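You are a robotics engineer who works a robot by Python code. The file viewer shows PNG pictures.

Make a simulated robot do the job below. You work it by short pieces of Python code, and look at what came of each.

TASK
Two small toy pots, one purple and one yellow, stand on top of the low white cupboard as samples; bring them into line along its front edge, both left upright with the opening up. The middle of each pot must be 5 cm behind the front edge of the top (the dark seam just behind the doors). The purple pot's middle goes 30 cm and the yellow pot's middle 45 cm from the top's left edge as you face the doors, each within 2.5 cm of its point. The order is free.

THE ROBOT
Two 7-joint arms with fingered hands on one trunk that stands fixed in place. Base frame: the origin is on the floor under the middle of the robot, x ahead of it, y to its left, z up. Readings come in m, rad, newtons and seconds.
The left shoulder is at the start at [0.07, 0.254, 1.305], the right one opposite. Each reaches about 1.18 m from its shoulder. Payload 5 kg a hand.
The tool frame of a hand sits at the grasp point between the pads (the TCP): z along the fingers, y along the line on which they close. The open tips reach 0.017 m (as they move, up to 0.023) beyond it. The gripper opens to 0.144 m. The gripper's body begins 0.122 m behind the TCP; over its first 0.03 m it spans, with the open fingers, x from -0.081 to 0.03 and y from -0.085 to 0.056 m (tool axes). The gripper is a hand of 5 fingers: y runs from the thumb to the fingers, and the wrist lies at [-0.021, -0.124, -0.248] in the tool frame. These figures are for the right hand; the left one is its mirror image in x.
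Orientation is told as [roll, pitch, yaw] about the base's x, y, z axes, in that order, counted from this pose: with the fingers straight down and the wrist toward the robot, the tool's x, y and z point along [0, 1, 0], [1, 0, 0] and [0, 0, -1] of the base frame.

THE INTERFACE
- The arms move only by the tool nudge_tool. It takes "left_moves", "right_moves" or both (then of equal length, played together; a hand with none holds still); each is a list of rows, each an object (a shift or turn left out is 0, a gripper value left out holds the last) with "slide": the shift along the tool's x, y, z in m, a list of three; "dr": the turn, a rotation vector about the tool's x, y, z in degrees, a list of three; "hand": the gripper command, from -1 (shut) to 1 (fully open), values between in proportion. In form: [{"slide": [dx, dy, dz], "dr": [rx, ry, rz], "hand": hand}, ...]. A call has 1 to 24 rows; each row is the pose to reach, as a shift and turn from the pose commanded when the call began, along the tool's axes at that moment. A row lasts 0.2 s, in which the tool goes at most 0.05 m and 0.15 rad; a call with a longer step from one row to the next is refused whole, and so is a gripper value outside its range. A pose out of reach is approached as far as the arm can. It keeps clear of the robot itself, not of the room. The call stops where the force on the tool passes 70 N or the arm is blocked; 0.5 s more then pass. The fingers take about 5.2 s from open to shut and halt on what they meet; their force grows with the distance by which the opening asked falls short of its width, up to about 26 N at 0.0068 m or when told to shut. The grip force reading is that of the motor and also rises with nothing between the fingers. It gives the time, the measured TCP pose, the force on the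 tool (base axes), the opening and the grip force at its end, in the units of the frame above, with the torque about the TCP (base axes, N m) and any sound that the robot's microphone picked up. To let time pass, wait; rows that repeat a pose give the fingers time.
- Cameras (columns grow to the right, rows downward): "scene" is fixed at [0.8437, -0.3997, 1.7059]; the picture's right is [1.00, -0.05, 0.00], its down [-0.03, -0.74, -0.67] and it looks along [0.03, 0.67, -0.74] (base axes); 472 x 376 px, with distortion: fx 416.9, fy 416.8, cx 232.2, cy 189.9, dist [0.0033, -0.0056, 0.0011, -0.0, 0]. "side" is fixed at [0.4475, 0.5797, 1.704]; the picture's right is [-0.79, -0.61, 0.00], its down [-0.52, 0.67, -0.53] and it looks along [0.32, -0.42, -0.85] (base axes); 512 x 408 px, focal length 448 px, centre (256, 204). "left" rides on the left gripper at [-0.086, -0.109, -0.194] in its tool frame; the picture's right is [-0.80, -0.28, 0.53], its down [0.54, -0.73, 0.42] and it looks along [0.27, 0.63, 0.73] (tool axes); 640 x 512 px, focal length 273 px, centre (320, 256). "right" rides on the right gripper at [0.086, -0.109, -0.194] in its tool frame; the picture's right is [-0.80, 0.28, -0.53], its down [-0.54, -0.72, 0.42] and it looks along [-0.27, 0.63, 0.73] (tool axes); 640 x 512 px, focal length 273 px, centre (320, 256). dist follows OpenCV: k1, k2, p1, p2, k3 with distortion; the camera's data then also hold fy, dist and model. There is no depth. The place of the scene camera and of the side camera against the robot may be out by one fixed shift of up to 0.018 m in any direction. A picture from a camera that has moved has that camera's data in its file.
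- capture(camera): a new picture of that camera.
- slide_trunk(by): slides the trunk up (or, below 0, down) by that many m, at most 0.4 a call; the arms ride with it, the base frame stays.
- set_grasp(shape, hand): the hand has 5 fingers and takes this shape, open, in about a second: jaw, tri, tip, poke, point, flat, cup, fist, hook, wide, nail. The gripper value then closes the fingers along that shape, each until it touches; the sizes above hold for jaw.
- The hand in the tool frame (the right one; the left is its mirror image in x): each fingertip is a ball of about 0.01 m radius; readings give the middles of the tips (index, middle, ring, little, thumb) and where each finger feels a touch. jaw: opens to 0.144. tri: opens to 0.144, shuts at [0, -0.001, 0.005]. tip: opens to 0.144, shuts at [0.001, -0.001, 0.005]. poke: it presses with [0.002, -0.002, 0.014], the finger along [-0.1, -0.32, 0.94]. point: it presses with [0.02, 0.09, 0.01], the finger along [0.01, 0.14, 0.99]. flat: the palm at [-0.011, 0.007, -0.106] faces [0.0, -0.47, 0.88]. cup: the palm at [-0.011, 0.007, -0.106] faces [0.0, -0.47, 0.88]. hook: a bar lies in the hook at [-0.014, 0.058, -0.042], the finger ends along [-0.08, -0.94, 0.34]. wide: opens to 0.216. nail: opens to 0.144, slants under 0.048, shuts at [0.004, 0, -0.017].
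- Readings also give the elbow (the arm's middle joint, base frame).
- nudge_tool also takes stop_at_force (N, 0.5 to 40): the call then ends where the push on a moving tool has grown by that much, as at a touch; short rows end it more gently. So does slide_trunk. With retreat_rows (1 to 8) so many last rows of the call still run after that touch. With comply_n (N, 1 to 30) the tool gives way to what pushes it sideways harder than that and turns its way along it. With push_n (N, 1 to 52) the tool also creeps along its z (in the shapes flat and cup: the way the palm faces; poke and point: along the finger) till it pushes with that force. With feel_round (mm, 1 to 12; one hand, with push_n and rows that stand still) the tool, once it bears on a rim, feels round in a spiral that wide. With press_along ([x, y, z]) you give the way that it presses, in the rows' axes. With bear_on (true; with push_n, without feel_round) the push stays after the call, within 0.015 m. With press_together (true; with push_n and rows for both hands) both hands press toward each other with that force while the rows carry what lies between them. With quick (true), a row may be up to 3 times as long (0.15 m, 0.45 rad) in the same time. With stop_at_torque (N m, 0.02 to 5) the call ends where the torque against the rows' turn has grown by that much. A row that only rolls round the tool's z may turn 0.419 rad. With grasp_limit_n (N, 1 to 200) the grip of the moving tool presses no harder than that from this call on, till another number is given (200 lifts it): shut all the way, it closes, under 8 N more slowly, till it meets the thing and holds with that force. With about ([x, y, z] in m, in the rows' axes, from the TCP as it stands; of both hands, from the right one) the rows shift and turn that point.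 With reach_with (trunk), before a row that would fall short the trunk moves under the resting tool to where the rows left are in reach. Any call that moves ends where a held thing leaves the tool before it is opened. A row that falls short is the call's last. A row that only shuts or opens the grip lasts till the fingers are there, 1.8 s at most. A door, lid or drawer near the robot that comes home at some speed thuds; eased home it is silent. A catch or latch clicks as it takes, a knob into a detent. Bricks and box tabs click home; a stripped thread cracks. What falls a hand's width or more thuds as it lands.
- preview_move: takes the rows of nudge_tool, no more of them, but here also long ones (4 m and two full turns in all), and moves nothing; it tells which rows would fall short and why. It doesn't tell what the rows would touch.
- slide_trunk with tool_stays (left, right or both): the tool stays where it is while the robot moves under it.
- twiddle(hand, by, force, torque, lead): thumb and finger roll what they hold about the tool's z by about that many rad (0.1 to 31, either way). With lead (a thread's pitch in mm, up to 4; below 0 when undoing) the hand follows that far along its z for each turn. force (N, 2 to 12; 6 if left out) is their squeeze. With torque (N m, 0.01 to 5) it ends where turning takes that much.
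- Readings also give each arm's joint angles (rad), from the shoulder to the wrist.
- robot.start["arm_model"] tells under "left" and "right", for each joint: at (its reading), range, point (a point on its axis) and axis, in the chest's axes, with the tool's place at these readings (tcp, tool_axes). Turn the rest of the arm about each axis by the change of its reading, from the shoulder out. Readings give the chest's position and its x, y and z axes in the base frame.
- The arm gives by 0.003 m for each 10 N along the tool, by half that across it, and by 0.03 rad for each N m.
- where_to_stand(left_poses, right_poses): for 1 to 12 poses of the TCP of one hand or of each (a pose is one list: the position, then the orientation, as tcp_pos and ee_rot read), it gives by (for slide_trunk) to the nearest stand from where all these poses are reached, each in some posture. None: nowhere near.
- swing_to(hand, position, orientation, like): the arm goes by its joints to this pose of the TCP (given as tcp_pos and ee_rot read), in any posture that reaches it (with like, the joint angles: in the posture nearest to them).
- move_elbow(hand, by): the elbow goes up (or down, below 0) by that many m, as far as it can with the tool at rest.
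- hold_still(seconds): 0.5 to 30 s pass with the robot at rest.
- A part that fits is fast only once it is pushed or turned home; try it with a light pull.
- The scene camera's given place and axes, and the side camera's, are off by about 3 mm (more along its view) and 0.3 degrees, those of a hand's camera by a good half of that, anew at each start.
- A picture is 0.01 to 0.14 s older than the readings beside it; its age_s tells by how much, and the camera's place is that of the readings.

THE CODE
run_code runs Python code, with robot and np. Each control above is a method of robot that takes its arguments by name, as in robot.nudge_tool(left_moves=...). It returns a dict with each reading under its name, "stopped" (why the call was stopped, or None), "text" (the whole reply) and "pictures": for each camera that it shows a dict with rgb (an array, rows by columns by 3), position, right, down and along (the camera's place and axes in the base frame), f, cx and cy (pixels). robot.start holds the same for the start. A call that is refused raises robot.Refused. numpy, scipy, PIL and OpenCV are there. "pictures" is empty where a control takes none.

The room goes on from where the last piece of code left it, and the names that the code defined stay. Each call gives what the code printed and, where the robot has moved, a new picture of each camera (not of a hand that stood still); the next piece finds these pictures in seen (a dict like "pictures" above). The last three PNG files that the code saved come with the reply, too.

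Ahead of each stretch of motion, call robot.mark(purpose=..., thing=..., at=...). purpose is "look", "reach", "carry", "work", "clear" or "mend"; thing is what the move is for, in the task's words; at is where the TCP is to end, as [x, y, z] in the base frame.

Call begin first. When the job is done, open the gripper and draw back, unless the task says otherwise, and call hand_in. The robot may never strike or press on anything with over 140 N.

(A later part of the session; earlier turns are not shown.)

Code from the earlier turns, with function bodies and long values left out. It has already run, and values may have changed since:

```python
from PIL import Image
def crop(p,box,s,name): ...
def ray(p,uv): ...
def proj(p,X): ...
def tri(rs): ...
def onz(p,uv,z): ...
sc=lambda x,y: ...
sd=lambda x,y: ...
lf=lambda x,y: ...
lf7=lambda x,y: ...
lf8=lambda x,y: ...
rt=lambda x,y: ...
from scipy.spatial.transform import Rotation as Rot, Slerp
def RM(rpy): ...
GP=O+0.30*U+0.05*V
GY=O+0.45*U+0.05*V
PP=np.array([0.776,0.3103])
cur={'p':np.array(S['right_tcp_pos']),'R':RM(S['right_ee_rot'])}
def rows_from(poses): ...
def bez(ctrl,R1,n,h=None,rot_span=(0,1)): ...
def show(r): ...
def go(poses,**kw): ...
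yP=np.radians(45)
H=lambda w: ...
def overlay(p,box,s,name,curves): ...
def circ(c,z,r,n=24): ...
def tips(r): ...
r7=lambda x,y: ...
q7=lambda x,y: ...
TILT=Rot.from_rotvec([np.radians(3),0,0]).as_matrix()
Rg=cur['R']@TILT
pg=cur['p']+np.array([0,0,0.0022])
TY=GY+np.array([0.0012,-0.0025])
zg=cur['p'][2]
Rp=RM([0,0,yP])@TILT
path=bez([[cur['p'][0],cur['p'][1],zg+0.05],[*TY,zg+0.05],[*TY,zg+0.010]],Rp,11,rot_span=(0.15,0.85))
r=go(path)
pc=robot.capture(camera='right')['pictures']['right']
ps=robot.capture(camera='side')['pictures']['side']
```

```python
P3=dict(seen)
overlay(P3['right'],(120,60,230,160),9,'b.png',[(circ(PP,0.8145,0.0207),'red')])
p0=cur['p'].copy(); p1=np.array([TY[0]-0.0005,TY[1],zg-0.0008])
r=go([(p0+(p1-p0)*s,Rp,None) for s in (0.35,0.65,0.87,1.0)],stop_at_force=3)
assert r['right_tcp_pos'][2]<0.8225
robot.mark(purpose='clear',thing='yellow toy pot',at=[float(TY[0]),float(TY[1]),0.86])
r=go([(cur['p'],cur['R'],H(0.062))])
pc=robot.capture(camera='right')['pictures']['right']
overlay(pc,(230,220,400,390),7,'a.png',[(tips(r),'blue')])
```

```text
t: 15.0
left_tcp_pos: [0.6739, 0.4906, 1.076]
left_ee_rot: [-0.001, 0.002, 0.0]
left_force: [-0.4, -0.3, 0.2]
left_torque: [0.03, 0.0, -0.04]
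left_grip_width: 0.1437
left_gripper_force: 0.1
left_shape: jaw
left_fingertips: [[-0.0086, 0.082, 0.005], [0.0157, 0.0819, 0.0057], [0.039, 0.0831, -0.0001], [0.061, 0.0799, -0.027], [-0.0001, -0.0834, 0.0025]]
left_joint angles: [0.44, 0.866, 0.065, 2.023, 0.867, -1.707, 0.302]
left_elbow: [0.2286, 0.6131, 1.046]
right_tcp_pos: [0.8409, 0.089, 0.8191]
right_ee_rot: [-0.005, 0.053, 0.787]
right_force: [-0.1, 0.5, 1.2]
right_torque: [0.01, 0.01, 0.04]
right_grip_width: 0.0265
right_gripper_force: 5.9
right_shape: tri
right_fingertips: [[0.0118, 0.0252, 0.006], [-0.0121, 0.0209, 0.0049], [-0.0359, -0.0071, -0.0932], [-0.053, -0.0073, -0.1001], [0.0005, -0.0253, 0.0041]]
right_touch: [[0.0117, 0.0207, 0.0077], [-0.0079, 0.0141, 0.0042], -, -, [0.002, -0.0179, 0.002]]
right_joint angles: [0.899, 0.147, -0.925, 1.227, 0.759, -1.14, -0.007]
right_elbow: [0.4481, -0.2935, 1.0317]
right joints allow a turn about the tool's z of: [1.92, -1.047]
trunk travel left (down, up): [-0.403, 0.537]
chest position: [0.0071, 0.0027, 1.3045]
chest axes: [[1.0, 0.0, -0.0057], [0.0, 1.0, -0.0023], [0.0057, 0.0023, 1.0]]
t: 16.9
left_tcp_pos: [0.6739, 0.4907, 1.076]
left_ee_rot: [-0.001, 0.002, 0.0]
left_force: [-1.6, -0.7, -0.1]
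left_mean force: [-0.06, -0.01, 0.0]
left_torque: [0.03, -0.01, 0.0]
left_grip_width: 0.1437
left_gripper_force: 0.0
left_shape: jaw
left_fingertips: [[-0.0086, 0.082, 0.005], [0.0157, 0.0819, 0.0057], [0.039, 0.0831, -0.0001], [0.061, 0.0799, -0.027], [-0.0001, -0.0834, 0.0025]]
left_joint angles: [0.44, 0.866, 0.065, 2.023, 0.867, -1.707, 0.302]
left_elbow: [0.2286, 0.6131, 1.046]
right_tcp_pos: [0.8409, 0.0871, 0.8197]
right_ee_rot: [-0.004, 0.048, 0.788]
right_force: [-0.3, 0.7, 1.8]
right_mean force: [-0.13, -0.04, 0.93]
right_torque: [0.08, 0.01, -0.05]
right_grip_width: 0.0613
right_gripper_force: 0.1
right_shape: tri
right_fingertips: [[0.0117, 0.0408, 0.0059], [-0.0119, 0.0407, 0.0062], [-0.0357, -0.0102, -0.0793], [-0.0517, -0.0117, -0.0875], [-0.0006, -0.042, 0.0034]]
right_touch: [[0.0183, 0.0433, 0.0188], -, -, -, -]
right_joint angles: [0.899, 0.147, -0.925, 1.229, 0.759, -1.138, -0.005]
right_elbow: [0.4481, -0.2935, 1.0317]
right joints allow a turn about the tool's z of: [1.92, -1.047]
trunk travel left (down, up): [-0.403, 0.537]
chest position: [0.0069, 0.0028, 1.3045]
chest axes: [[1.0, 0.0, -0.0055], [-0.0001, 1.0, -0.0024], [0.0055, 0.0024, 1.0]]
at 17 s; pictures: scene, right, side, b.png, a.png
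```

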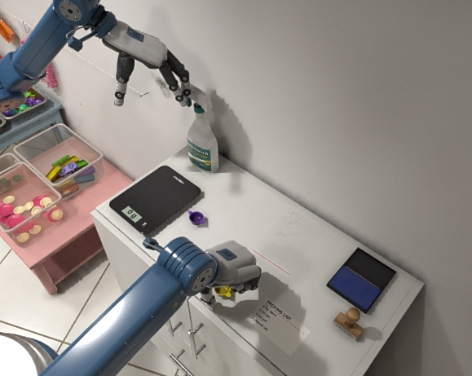

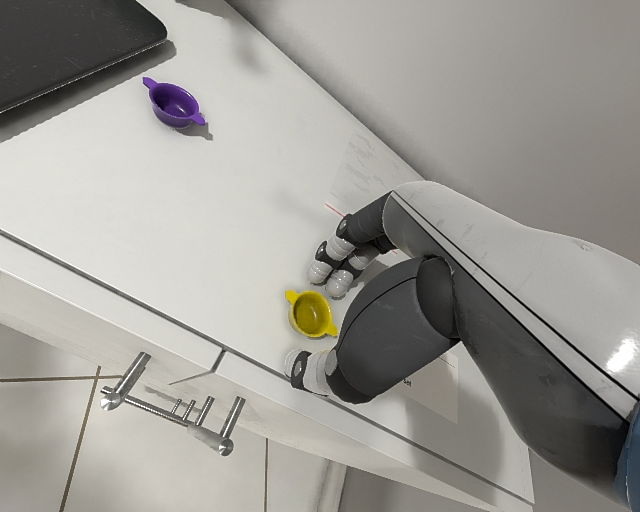

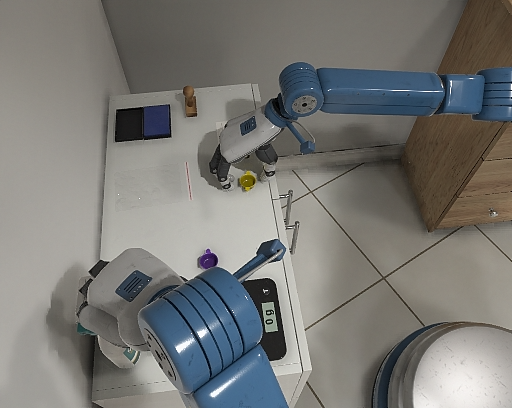

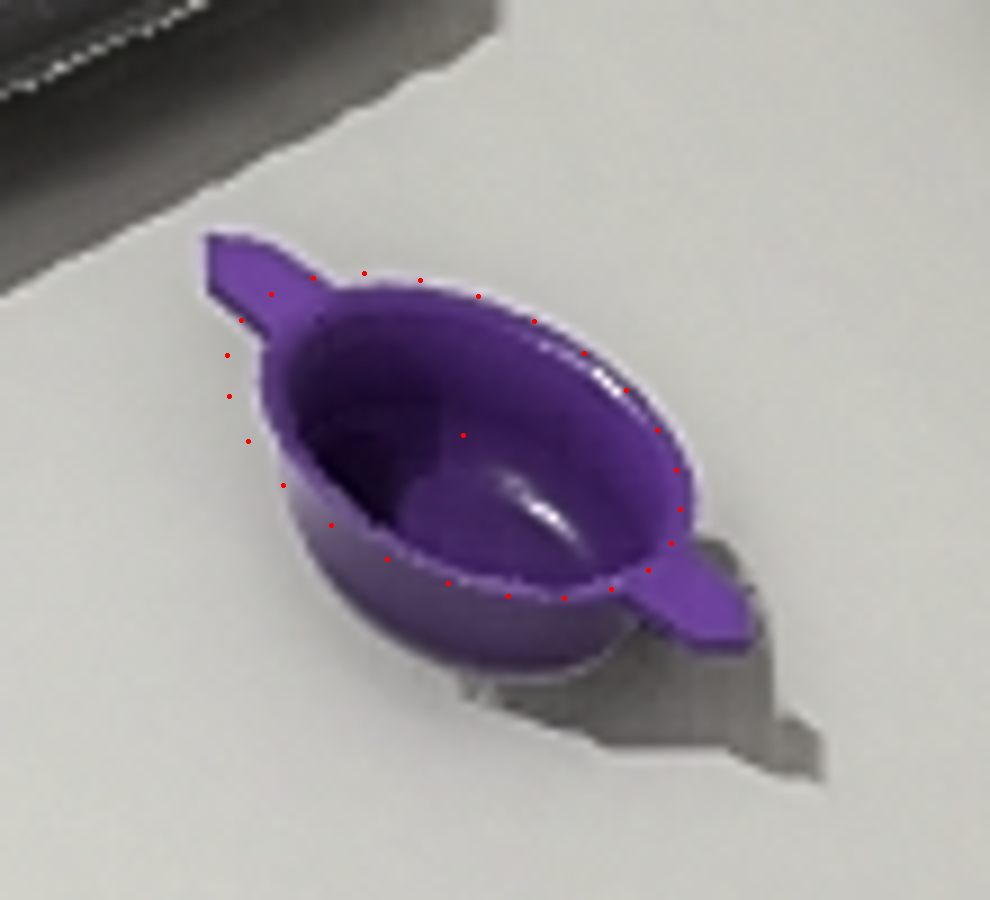

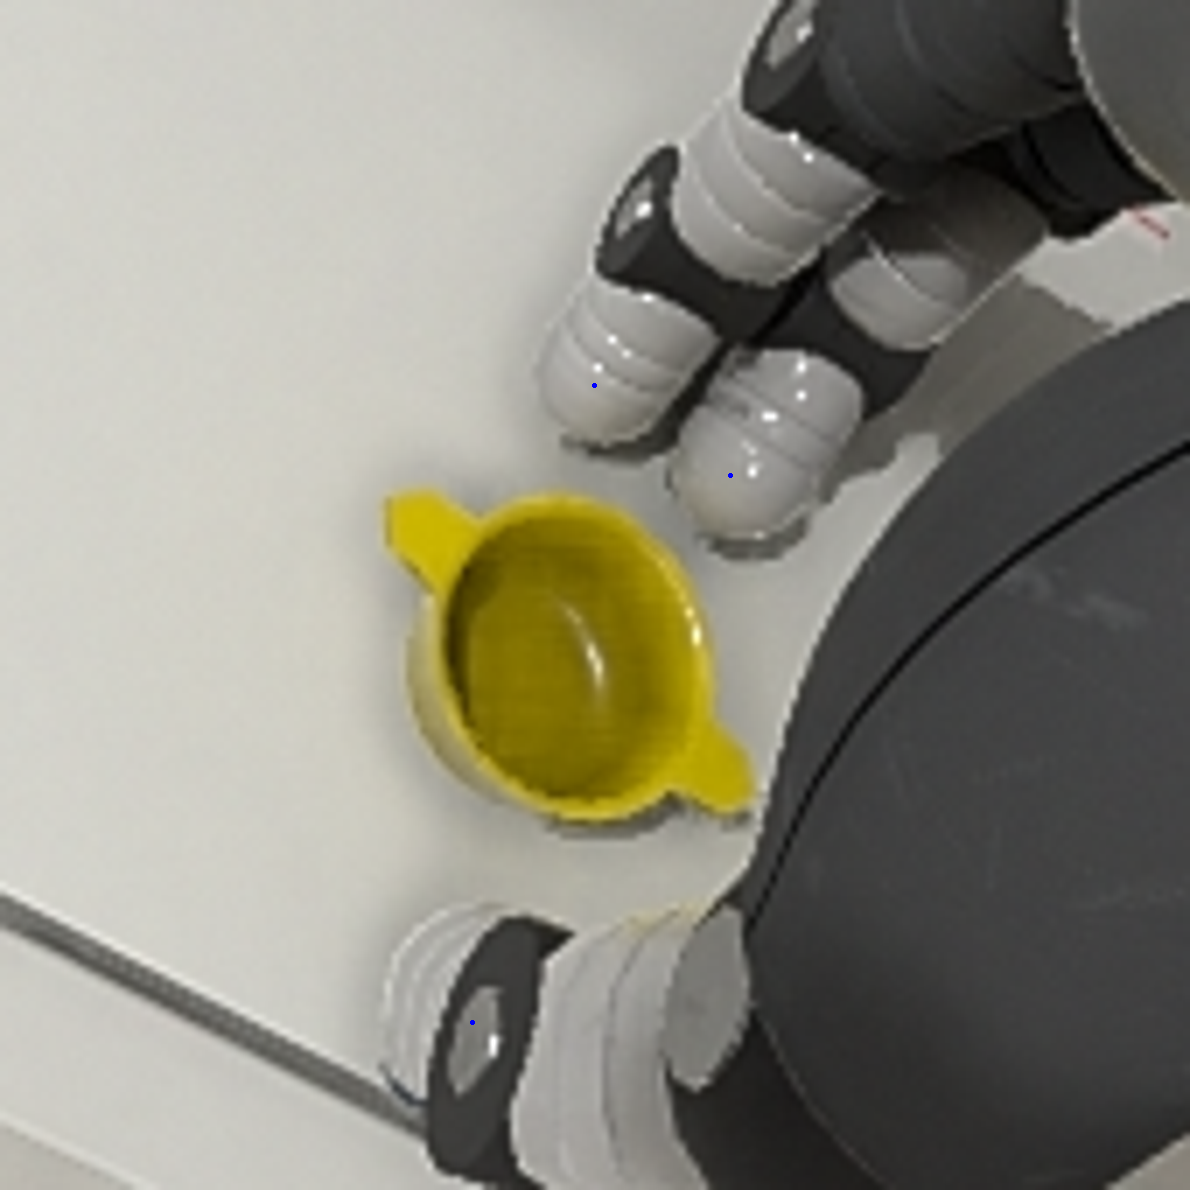

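```python
P4=dict(seen)
TP=np.array([0.7775,0.3083]); ZG=0.8203
robot.mark(purpose='reach',thing='purple toy pot',at=[float(TP[0]),float(TP[1]),ZG])
Rq=RM([0,0,yP])@Rot.from_rotvec([np.radians(1.5),0,0]).as_matrix()
a=cur['p'].copy(); Z=np.array([0,0,1.])
path=bez([a+0.07*Z,a+0.09*Z,[*TP,0.91],[*TP,0.89],[*TP,0.845]],Rq,14,h=H(0.064),rot_span=(0.2,0.8))
r=go(path); assert r['stopped'] is None
pc=robot.capture(camera='right')['pictures']['right']
overlay(pc,(210,220,380,390),7,'a.png',[(tips(r),'blue'),(circ(TP,0.8145,0.02),'red')])
```

```text
t: 20.3
left_tcp_pos: [0.6738, 0.4909, 1.076]
left_ee_rot: [-0.001, 0.002, 0.002]
left_force: [0.8, 0.0, -0.2]
left_torque: [0.03, 0.02, 0.01]
left_grip_width: 0.1437
left_gripper_force: 0.0
left_shape: jaw
left_fingertips: [[-0.0086, 0.082, 0.005], [0.0157, 0.0819, 0.0057], [0.039, 0.0831, -0.0001], [0.061, 0.0799, -0.027], [-0.0001, -0.0834, 0.0025]]
left_joint angles: [0.442, 0.866, 0.063, 2.025, 0.867, -1.709, 0.304]
left_elbow: [0.2304, 0.61, 1.0491]
right_tcp_pos: [0.7779, 0.3087, 0.8441]
right_ee_rot: [-0.005, 0.028, 0.784]
right_force: [0.6, 1.0, -1.1]
right_torque: [0.0, -0.01, -0.03]
right_grip_width: 0.0628
right_gripper_force: 0.1
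right_shape: tri
right_fingertips: [[0.0138, 0.0419, 0.0059], [-0.0122, 0.0417, 0.0057], [-0.0357, -0.0102, -0.0793], [-0.0517, -0.0117, -0.0875], [-0.0001, -0.0429, 0.0043]]
right_joint angles: [1.189, -0.094, -1.454, 1.077, 0.894, -0.948, 0.466]
right_elbow: [0.501, -0.1759, 1.1368]
right joints allow a turn about the tool's z of: [1.047, -0.873]
trunk travel left (down, up): [-0.403, 0.537]
chest position: [0.0071, 0.0044, 1.3042]
chest axes: [[1.0, 0.0, -0.0056], [0.0, 1.0, -0.0033], [0.0056, 0.0033, 1.0]]
at 20 s; pictures: scene, right, side, a.png
```

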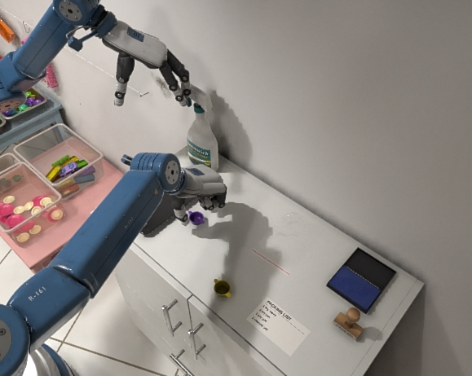

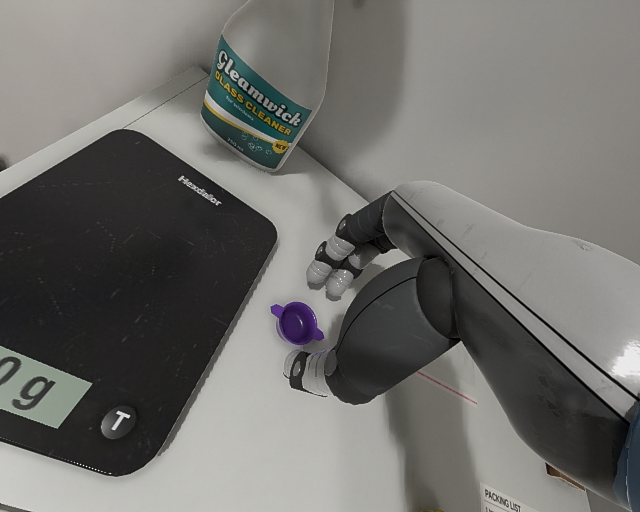

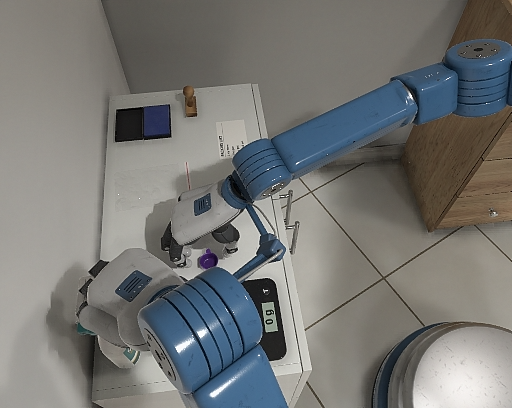

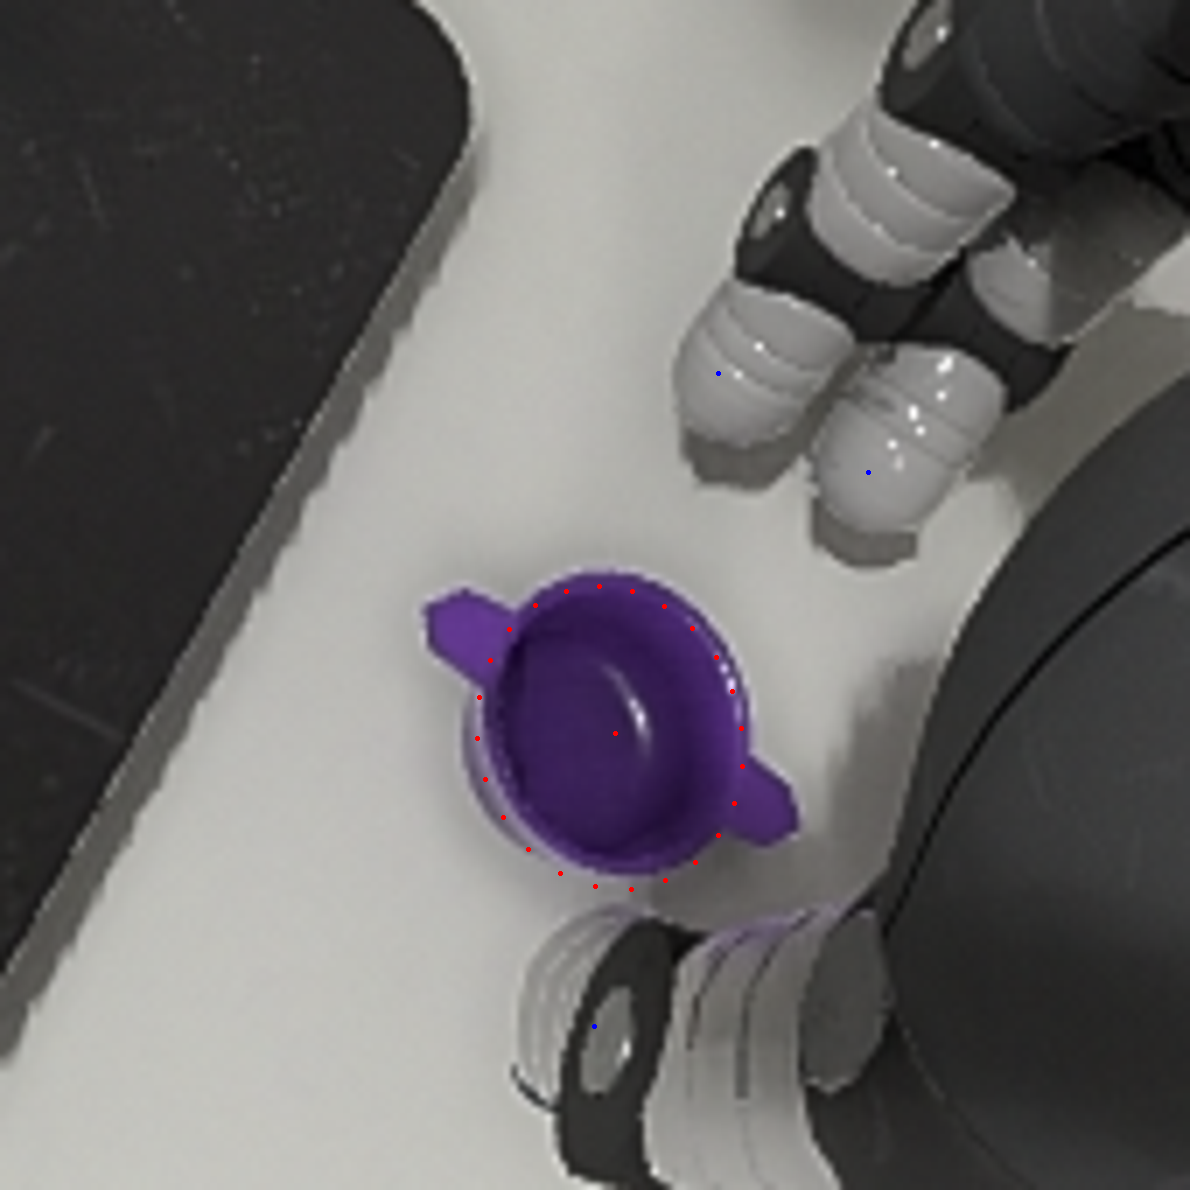

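```python
p0=cur['p'].copy(); p1=np.array([TP[0]+0.0003,TP[1]+0.0005,ZG])
r=go([(p0+(p1-p0)*s,Rq,None) for s in (0.2,0.4,0.6,0.8,1.0)],stop_at_force=4)
assert r['right_tcp_pos'][2]<0.823
r=go([(cur['p'],cur['R'],-1)]*2,grasp_limit_n=6)
pc=robot.capture(camera='right')['pictures']['right']
overlay(pc,(230,220,400,390),7,'a.png',[(tips(r),'blue')])
```

```text
t: 21.7
left_tcp_pos: [0.674, 0.4907, 1.0759]
left_ee_rot: [-0.001, 0.002, 0.0]
left_force: [-0.4, -0.3, 0.1]
left_torque: [-0.06, 0.0, -0.02]
left_grip_width: 0.1437
left_gripper_force: 0.1
left_shape: jaw
left_fingertips: [[-0.0086, 0.082, 0.005], [0.0157, 0.0819, 0.0057], [0.039, 0.0831, -0.0001], [0.061, 0.0799, -0.027], [-0.0001, -0.0834, 0.0025]]
left_joint angles: [0.442, 0.864, 0.063, 2.025, 0.866, -1.707, 0.304]
left_elbow: [0.2296, 0.6087, 1.0513]
right_tcp_pos: [0.7773, 0.3097, 0.8185]
right_ee_rot: [-0.003, 0.028, 0.784]
right_force: [-0.6, -0.9, 0.1]
right_torque: [-0.01, -0.01, 0.01]
right_grip_width: 0.0628
right_gripper_force: 0.0
right_shape: tri
right_fingertips: [[0.0138, 0.0419, 0.0059], [-0.0122, 0.0417, 0.0057], [-0.0357, -0.0102, -0.0793], [-0.0517, -0.0117, -0.0875], [-0.0001, -0.0429, 0.0043]]
right_joint angles: [1.194, -0.105, -1.522, 1.037, 0.923, -0.885, 0.482]
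right_elbow: [0.4974, -0.1715, 1.1381]
right joints allow a turn about the tool's z of: [1.047, -0.873]
trunk travel left (down, up): [-0.403, 0.537]
chest position: [0.0073, 0.0044, 1.3046]
chest axes: [[1.0, 0.0, -0.0057], [0.0, 1.0, -0.0033], [0.0057, 0.0033, 1.0]]
t: 24.2
left_tcp_pos: [0.6739, 0.4907, 1.076]
left_ee_rot: [-0.001, 0.002, 0.0]
left_force: [0.8, 0.4, 1.0]
left_mean force: [0.02, 0.07, -0.06]
left_torque: [-0.01, 0.0, -0.02]
left_grip_width: 0.1437
left_gripper_force: 0.1
left_shape: jaw
left_fingertips: [[-0.0086, 0.082, 0.005], [0.0157, 0.0819, 0.0057], [0.039, 0.0831, -0.0001], [0.061, 0.0799, -0.027], [-0.0001, -0.0834, 0.0025]]
left_joint angles: [0.442, 0.864, 0.063, 2.025, 0.867, -1.707, 0.304]
left_elbow: [0.2296, 0.6087, 1.0513]
right_tcp_pos: [0.7775, 0.3095, 0.8188]
right_ee_rot: [-0.005, 0.028, 0.784]
right_force: [1.0, -0.6, 0.5]
right_mean force: [-0.02, -0.09, -0.09]
right_torque: [0.01, 0.01, -0.01]
right_grip_width: 0.026
right_gripper_force: 4.2
right_shape: tri
right_fingertips: [[0.013, 0.0224, 0.0057], [-0.0119, 0.0183, 0.0049], [-0.0344, -0.009, -0.0872], [-0.0515, -0.0098, -0.0943], [0.0005, -0.0275, 0.0038]]
right_touch: [[0.0109, 0.0156, 0.0046], [-0.0067, 0.0109, 0.0031], -, -, [0.0016, -0.0195, 0.0035]]
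right_joint angles: [1.194, -0.103, -1.522, 1.038, 0.922, -0.885, 0.482]
right_elbow: [0.4974, -0.1715, 1.1381]
right joints allow a turn about the tool's z of: [1.047, -0.873]
trunk travel left (down, up): [-0.403, 0.537]
chest position: [0.0072, 0.0043, 1.3047]
chest axes: [[1.0, 0.0, -0.0057], [0.0, 1.0, -0.0032], [0.0057, 0.0032, 1.0]]
at 24 s; pictures: scene, right, side, a.png
```

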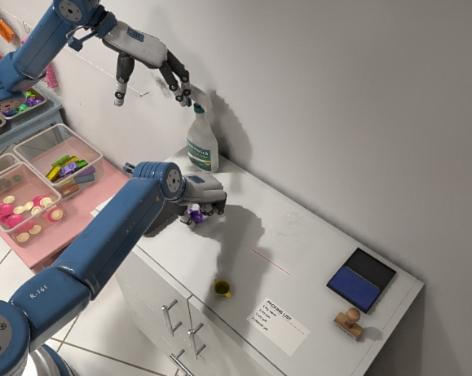

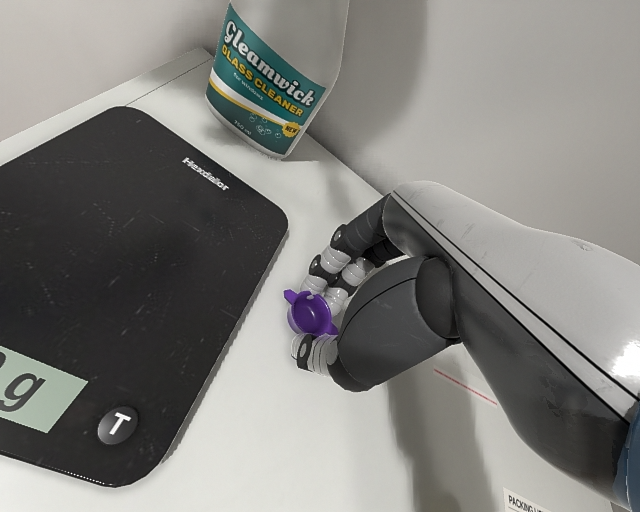

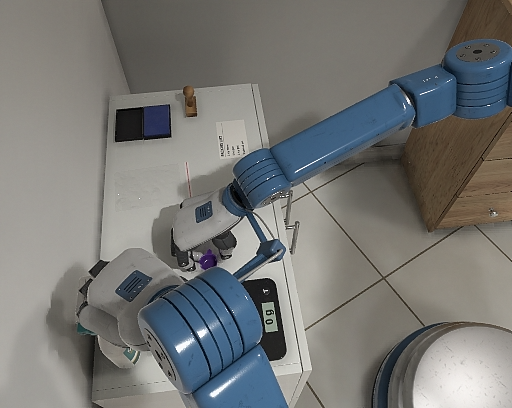

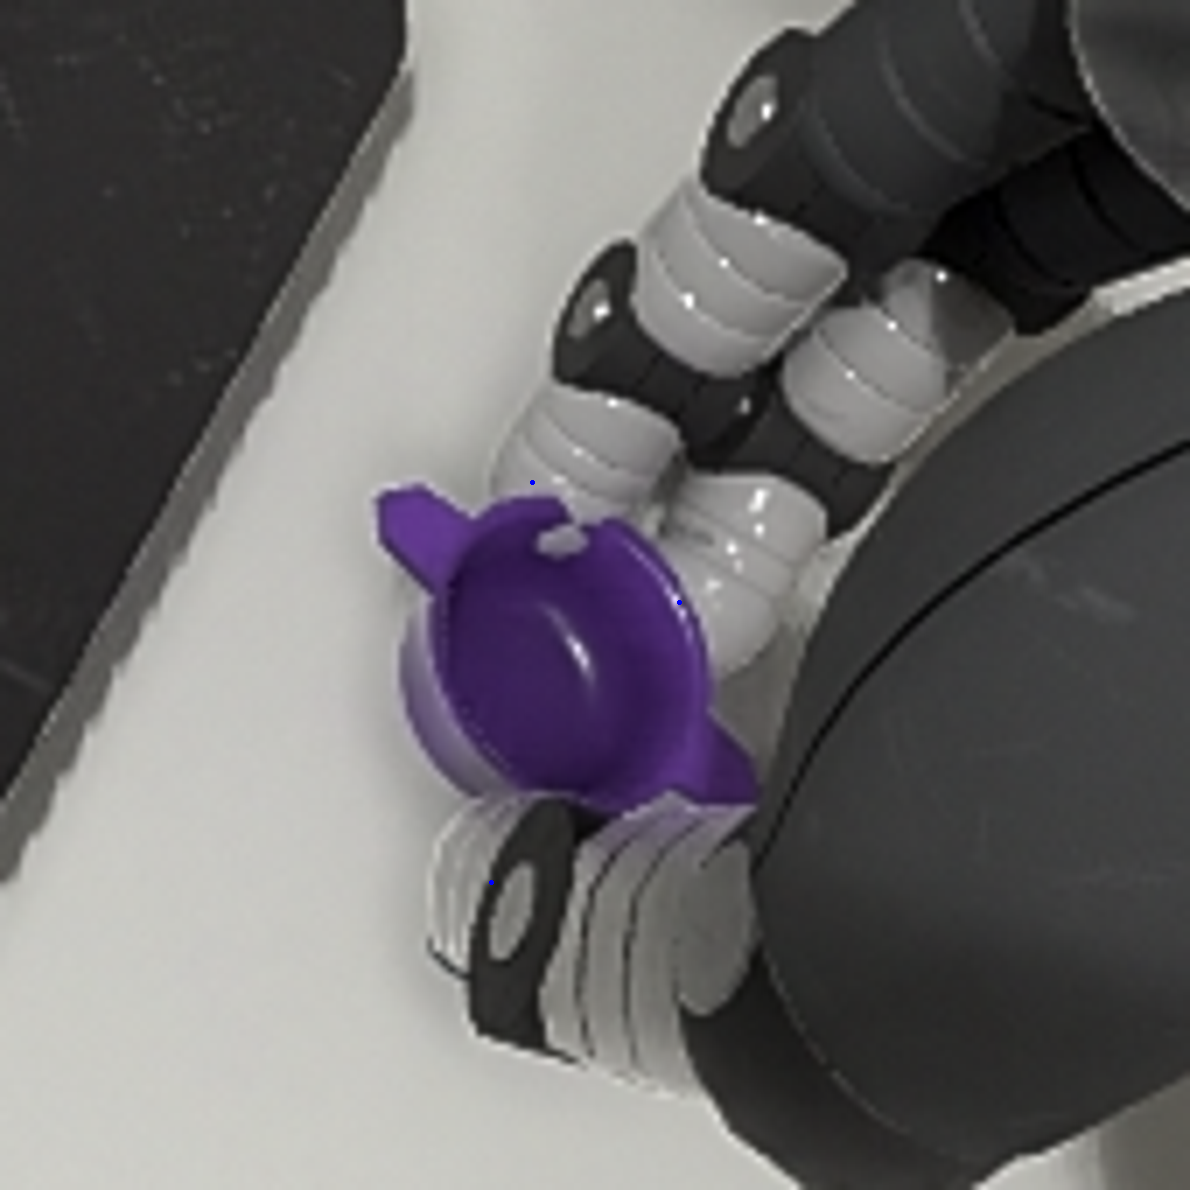

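```python
TG=GP+np.array([0.0015,-0.0012]); zg=cur['p'][2]
robot.mark(purpose='carry',thing='purple toy pot',at=[float(TG[0]),float(TG[1]),0.819])
path=bez([[cur['p'][0],cur['p'][1],zg+0.05],[*TG,zg+0.05],[*TG,zg+0.009]],Rq,11)
r=go(path); assert r['stopped'] is None and r['right_grip_width']>0.02
p0=cur['p'].copy(); p1=np.array([*TG,zg-0.0015])
r=go([(p0+(p1-p0)*s,Rq,None) for s in (0.35,0.65,0.87,1.0)],stop_at_force=3)
pc=robot.capture(camera='right')['pictures']['right']
overlay(pc,(230,220,400,390),7,'a.png',[(tips(r),'blue')])
ps=robot.capture(camera='side')['pictures']['side']
overlay(ps,(200,150,310,270),9,'b.png',[(circ(GY+[.004,.006],0.814,0.0207),'red'),(circ(GP+[.004,.005],0.814,0.0207),'red')])
```

```text
t: 26.9
left_tcp_pos: [0.674, 0.4906, 1.0759]
left_ee_rot: [-0.001, 0.002, 0.0]
left_force: [-1.0, -0.2, -0.7]
left_torque: [-0.04, 0.0, 0.02]
left_grip_width: 0.1437
left_gripper_force: 0.1
left_shape: jaw
left_fingertips: [[-0.0086, 0.082, 0.005], [0.0157, 0.0819, 0.0057], [0.039, 0.0831, -0.0001], [0.061, 0.0799, -0.027], [-0.0001, -0.0834, 0.0025]]
left_joint angles: [0.442, 0.866, 0.065, 2.023, 0.867, -1.707, 0.302]
left_elbow: [0.2289, 0.6105, 1.0466]
right_tcp_pos: [0.7349, 0.1944, 0.8288]
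right_ee_rot: [-0.005, 0.028, 0.784]
right_force: [1.0, 0.6, 0.1]
right_torque: [0.0, -0.02, -0.01]
right_grip_width: 0.0252
right_gripper_force: 5.8
right_shape: tri
right_fingertips: [[0.013, 0.0224, 0.0057], [-0.013, 0.0175, 0.0051], [-0.0343, -0.0057, -0.0929], [-0.0528, -0.0088, -0.0995], [0.0006, -0.0268, 0.0041]]
right_touch: [[0.0113, 0.0164, 0.004], [-0.0082, 0.0108, 0.0025], -, -, [0.0024, -0.0189, 0.0029]]
right_joint angles: [1.185, 0.188, -1.532, 1.454, 0.852, -0.955, 0.607]
right_elbow: [0.505, -0.3052, 1.1294]
right joints allow a turn about the tool's z of: [1.92, -1.571]
trunk travel left (down, up): [-0.403, 0.537]
chest position: [0.0073, 0.004, 1.3054]
chest axes: [[1.0, -0.0001, -0.0056], [0.0001, 1.0, -0.0026], [0.0056, 0.0026, 1.0]]
t: 28.1
left_tcp_pos: [0.6739, 0.4907, 1.076]
left_ee_rot: [-0.001, 0.002, 0.0]
left_force: [0.8, 0.5, 0.1]
left_torque: [0.02, -0.03, 0.0]
left_grip_width: 0.1437
left_gripper_force: 0.0
left_shape: jaw
left_fingertips: [[-0.0086, 0.082, 0.005], [0.0157, 0.0819, 0.0057], [0.039, 0.0831, -0.0001], [0.061, 0.0799, -0.027], [-0.0001, -0.0834, 0.0025]]
left_joint angles: [0.442, 0.866, 0.065, 2.023, 0.867, -1.707, 0.302]
left_elbow: [0.2289, 0.6105, 1.0466]
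right_tcp_pos: [0.7338, 0.1955, 0.8176]
right_ee_rot: [-0.004, 0.024, 0.784]
right_force: [-0.4, 0.7, 0.2]
right_torque: [-0.03, 0.0, 0.01]
right_grip_width: 0.0252
right_gripper_force: 6.1
right_shape: tri
right_fingertips: [[0.013, 0.0224, 0.0057], [-0.013, 0.0175, 0.0051], [-0.0343, -0.0057, -0.0929], [-0.0528, -0.0088, -0.0995], [0.0006, -0.0268, 0.0041]]
right_touch: [[0.0108, 0.0159, 0.0045], [-0.0084, 0.0107, 0.0026], -, -, [0.0019, -0.0189, 0.0031]]
right_joint angles: [1.171, 0.187, -1.536, 1.442, 0.84, -0.944, 0.606]
right_elbow: [0.498, -0.3067, 1.1257]
right joints allow a turn about the tool's z of: [1.92, -1.571]
trunk travel left (down, up): [-0.403, 0.537]
chest position: [0.0072, 0.0039, 1.3054]
chest axes: [[1.0, 0.0, -0.0055], [0.0, 1.0, -0.0025], [0.0055, 0.0025, 1.0]]
at 28 s; pictures: scene, right, side, a.png, b.png
```

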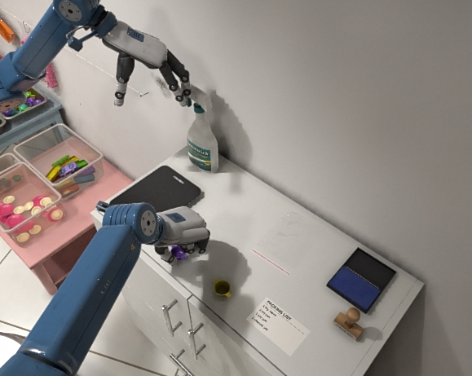

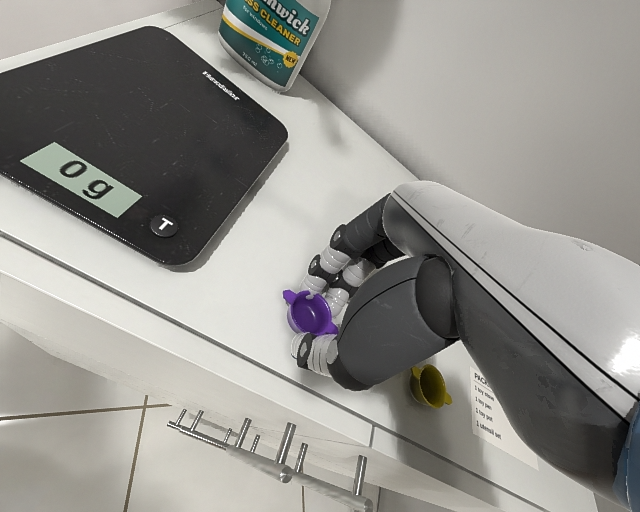

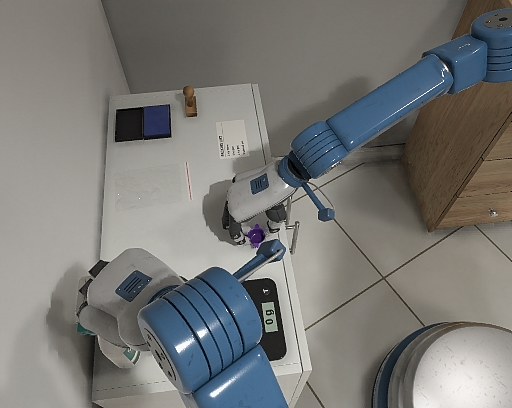

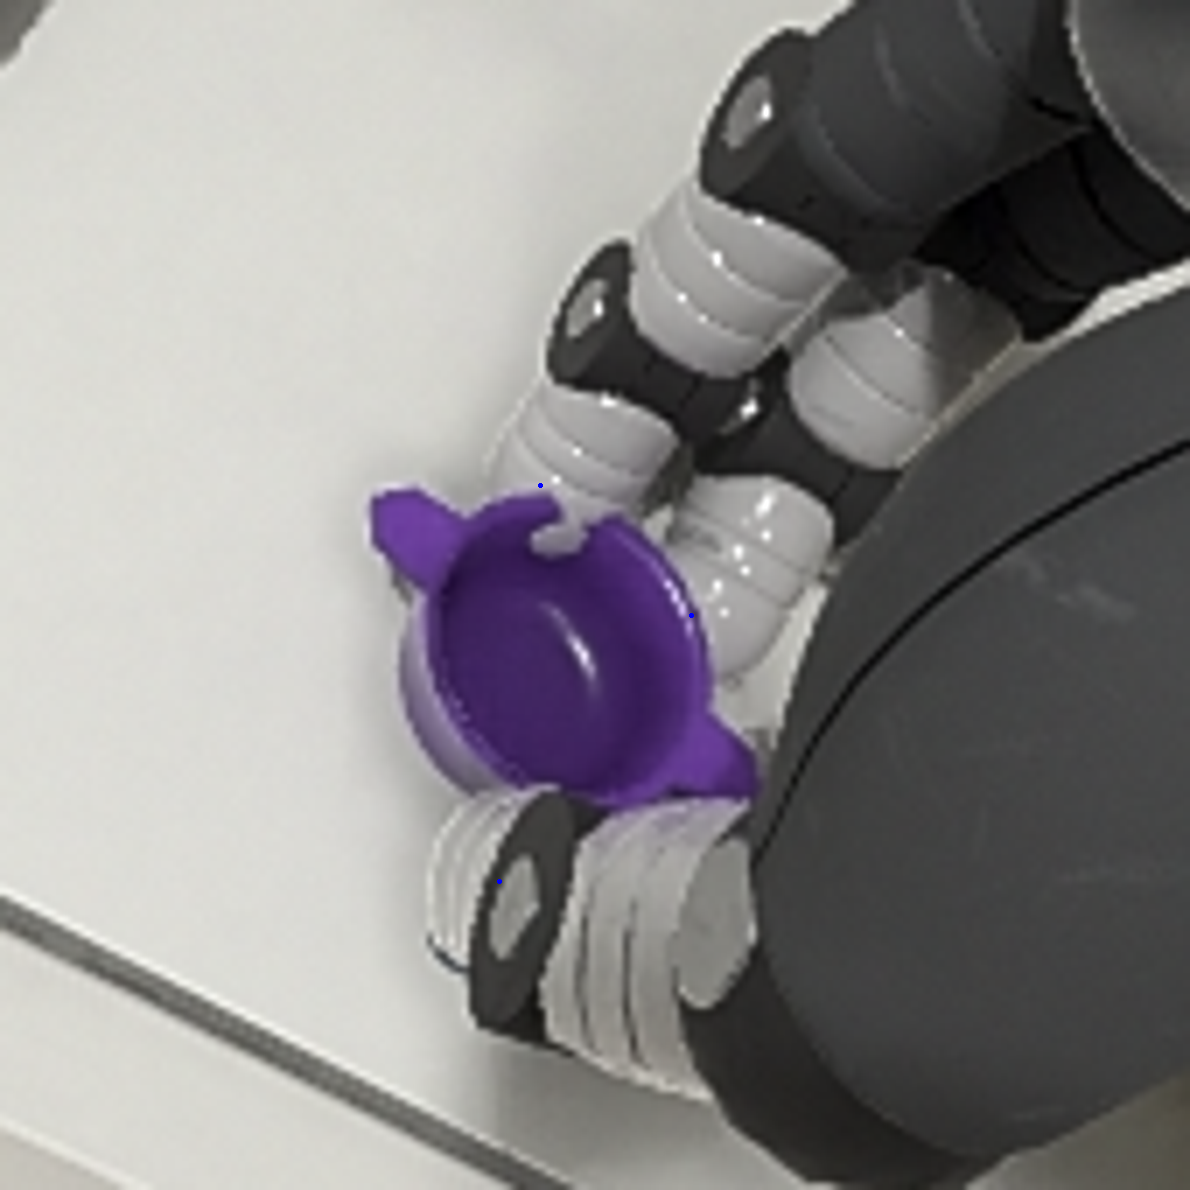

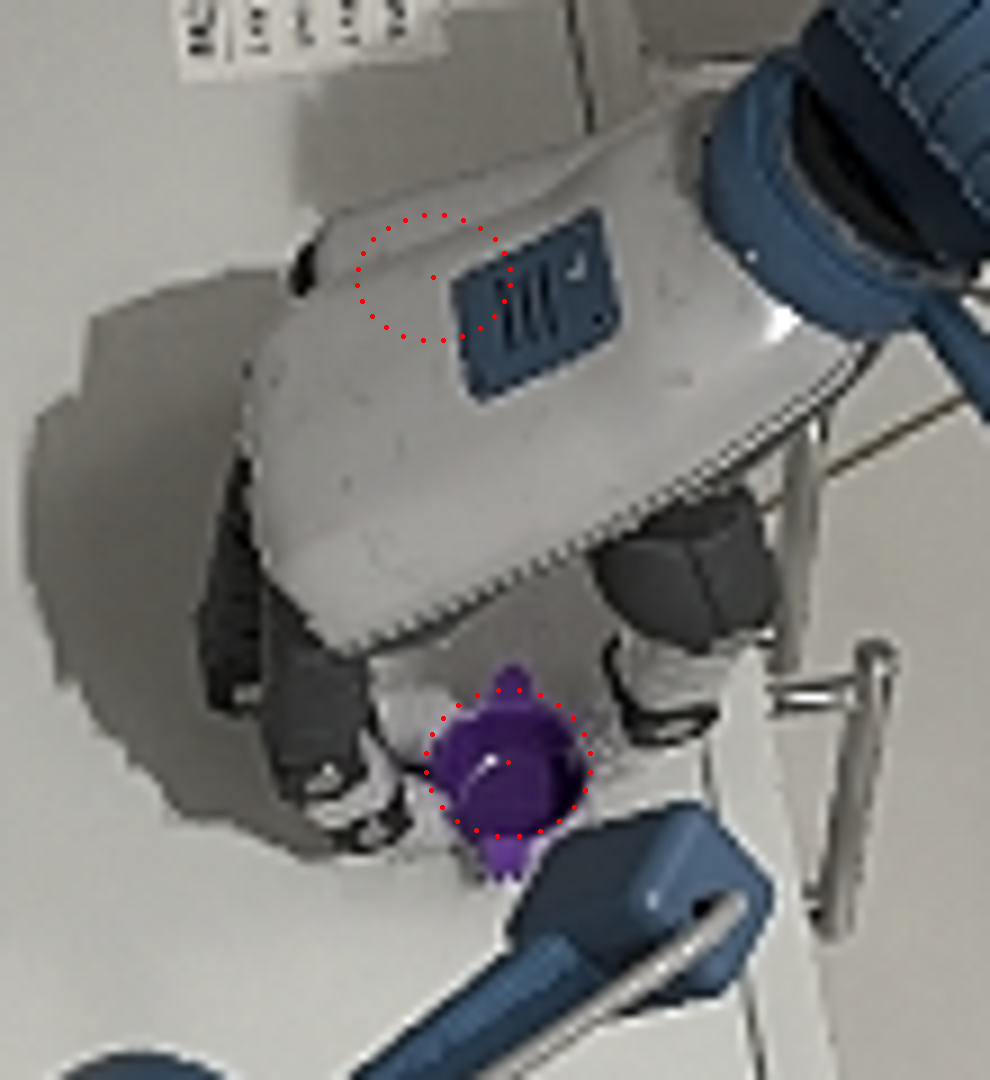

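```python
E=np.array([0.68,0.06,0.98])
robot.mark(purpose='clear',thing='purple toy pot',at=[float(a) for a in E])
r=go([(cur['p'],cur['R'],H(0.060))]); assert r['right_grip_width']>0.052
a=cur['p'].copy()
path=bez([a+0.07*Z,a+0.12*Z,a+0.15*Z,E],Rq,14,h=lambda s: H(0.062) if s<0.2 else 1.0)
r=go(path)
PF={c:robot.capture(camera=c)['pictures'][c] for c in ('side','left','scene','right')}
overlay(PF['side'],(200,150,310,270),9,'a.png',[(circ(GY+[.004,.005],0.814,0.0207),'red'),(circ(GP+[.004,.005],0.814,0.0207),'red')])
overlay(PF['left'],(510,110,640,270),8,'b.png',[(circ(GY,0.814,0.0207),'red'),(circ(GP,0.814,0.0207),'red')])
Image.fromarray(PF['left']['rgb']).save('c.png')
```

```text
t: 30.5
left_tcp_pos: [0.6739, 0.4906, 1.076]
left_ee_rot: [-0.001, 0.002, 0.0]
left_force: [-0.1, 0.5, 0.0]
left_mean force: [0.05, -0.01, 0.03]
left_torque: [-0.01, -0.01, 0.02]
left_grip_width: 0.1437
left_gripper_force: 0.1
left_shape: jaw
left_fingertips: [[-0.0086, 0.082, 0.005], [0.0157, 0.0819, 0.0057], [0.039, 0.0831, -0.0001], [0.061, 0.0799, -0.027], [-0.0001, -0.0834, 0.0025]]
left_joint angles: [0.442, 0.866, 0.065, 2.023, 0.867, -1.707, 0.302]
left_elbow: [0.2289, 0.6105, 1.0466]
right_tcp_pos: [0.7341, 0.1958, 0.8173]
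right_ee_rot: [-0.002, 0.022, 0.784]
right_force: [0.3, 0.9, 2.2]
right_mean force: [0.09, -0.02, 0.8]
right_torque: [0.1, -0.02, 0.0]
right_grip_width: 0.0599
right_gripper_force: 0.0
right_shape: tri
right_fingertips: [[0.012, 0.0395, 0.0058], [-0.0118, 0.0403, 0.0052], [-0.0348, -0.0102, -0.0794], [-0.0514, -0.0124, -0.0877], [0.0006, -0.0407, 0.004]]
right_touch: [[0.0186, 0.0412, 0.0176], -, -, -, -]
right_joint angles: [1.171, 0.187, -1.534, 1.442, 0.838, -0.941, 0.606]
right_elbow: [0.498, -0.3067, 1.1257]
right joints allow a turn about the tool's z of: [1.92, -1.571]
trunk travel left (down, up): [-0.403, 0.537]
chest position: [0.0071, 0.0039, 1.3054]
chest axes: [[1.0, 0.0, -0.0054], [0.0, 1.0, -0.0025], [0.0054, 0.0025, 1.0]]
t: 33.7
left_tcp_pos: [0.674, 0.4907, 1.0758]
left_ee_rot: [-0.001, 0.002, 0.0]
left_force: [0.9, 0.2, -0.7]
left_torque: [-0.01, 0.02, -0.01]
left_grip_width: 0.1437
left_gripper_force: 0.0
left_shape: jaw
left_fingertips: [[-0.0086, 0.082, 0.005], [0.0157, 0.0819, 0.0057], [0.039, 0.0831, -0.0001], [0.061, 0.0799, -0.027], [-0.0001, -0.0834, 0.0025]]
left_joint angles: [0.438, 0.866, 0.066, 2.021, 0.867, -1.703, 0.3]
left_elbow: [0.2304, 0.6148, 1.0468]
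right_tcp_pos: [0.6809, 0.0592, 0.9794]
right_ee_rot: [-0.004, 0.022, 0.784]
right_force: [-0.5, 0.2, 0.3]
right_torque: [0.03, 0.0, 0.0]
right_grip_width: 0.137
right_gripper_force: 0.1
right_shape: tri
right_fingertips: [[0.0123, 0.0807, 0.0048], [-0.0131, 0.0823, 0.0061], [-0.0348, -0.0102, -0.0794], [-0.0514, -0.0124, -0.0877], [-0.0003, -0.083, 0.0023]]
right_joint angles: [1.319, 0.518, -1.431, 1.904, 1.004, -1.136, 0.641]
right_elbow: [0.4817, -0.4567, 1.2068]
right joints allow a turn about the tool's z of: [2.443, -3.316]
trunk travel left (down, up): [-0.403, 0.537]
chest position: [0.0065, 0.0023, 1.3056]
chest axes: [[1.0, 0.0, -0.0053], [0.0, 1.0, -0.0018], [0.0053, 0.0018, 1.0]]
at 34 s; pictures: scene, right, side, a.png, b.png, c.png
```

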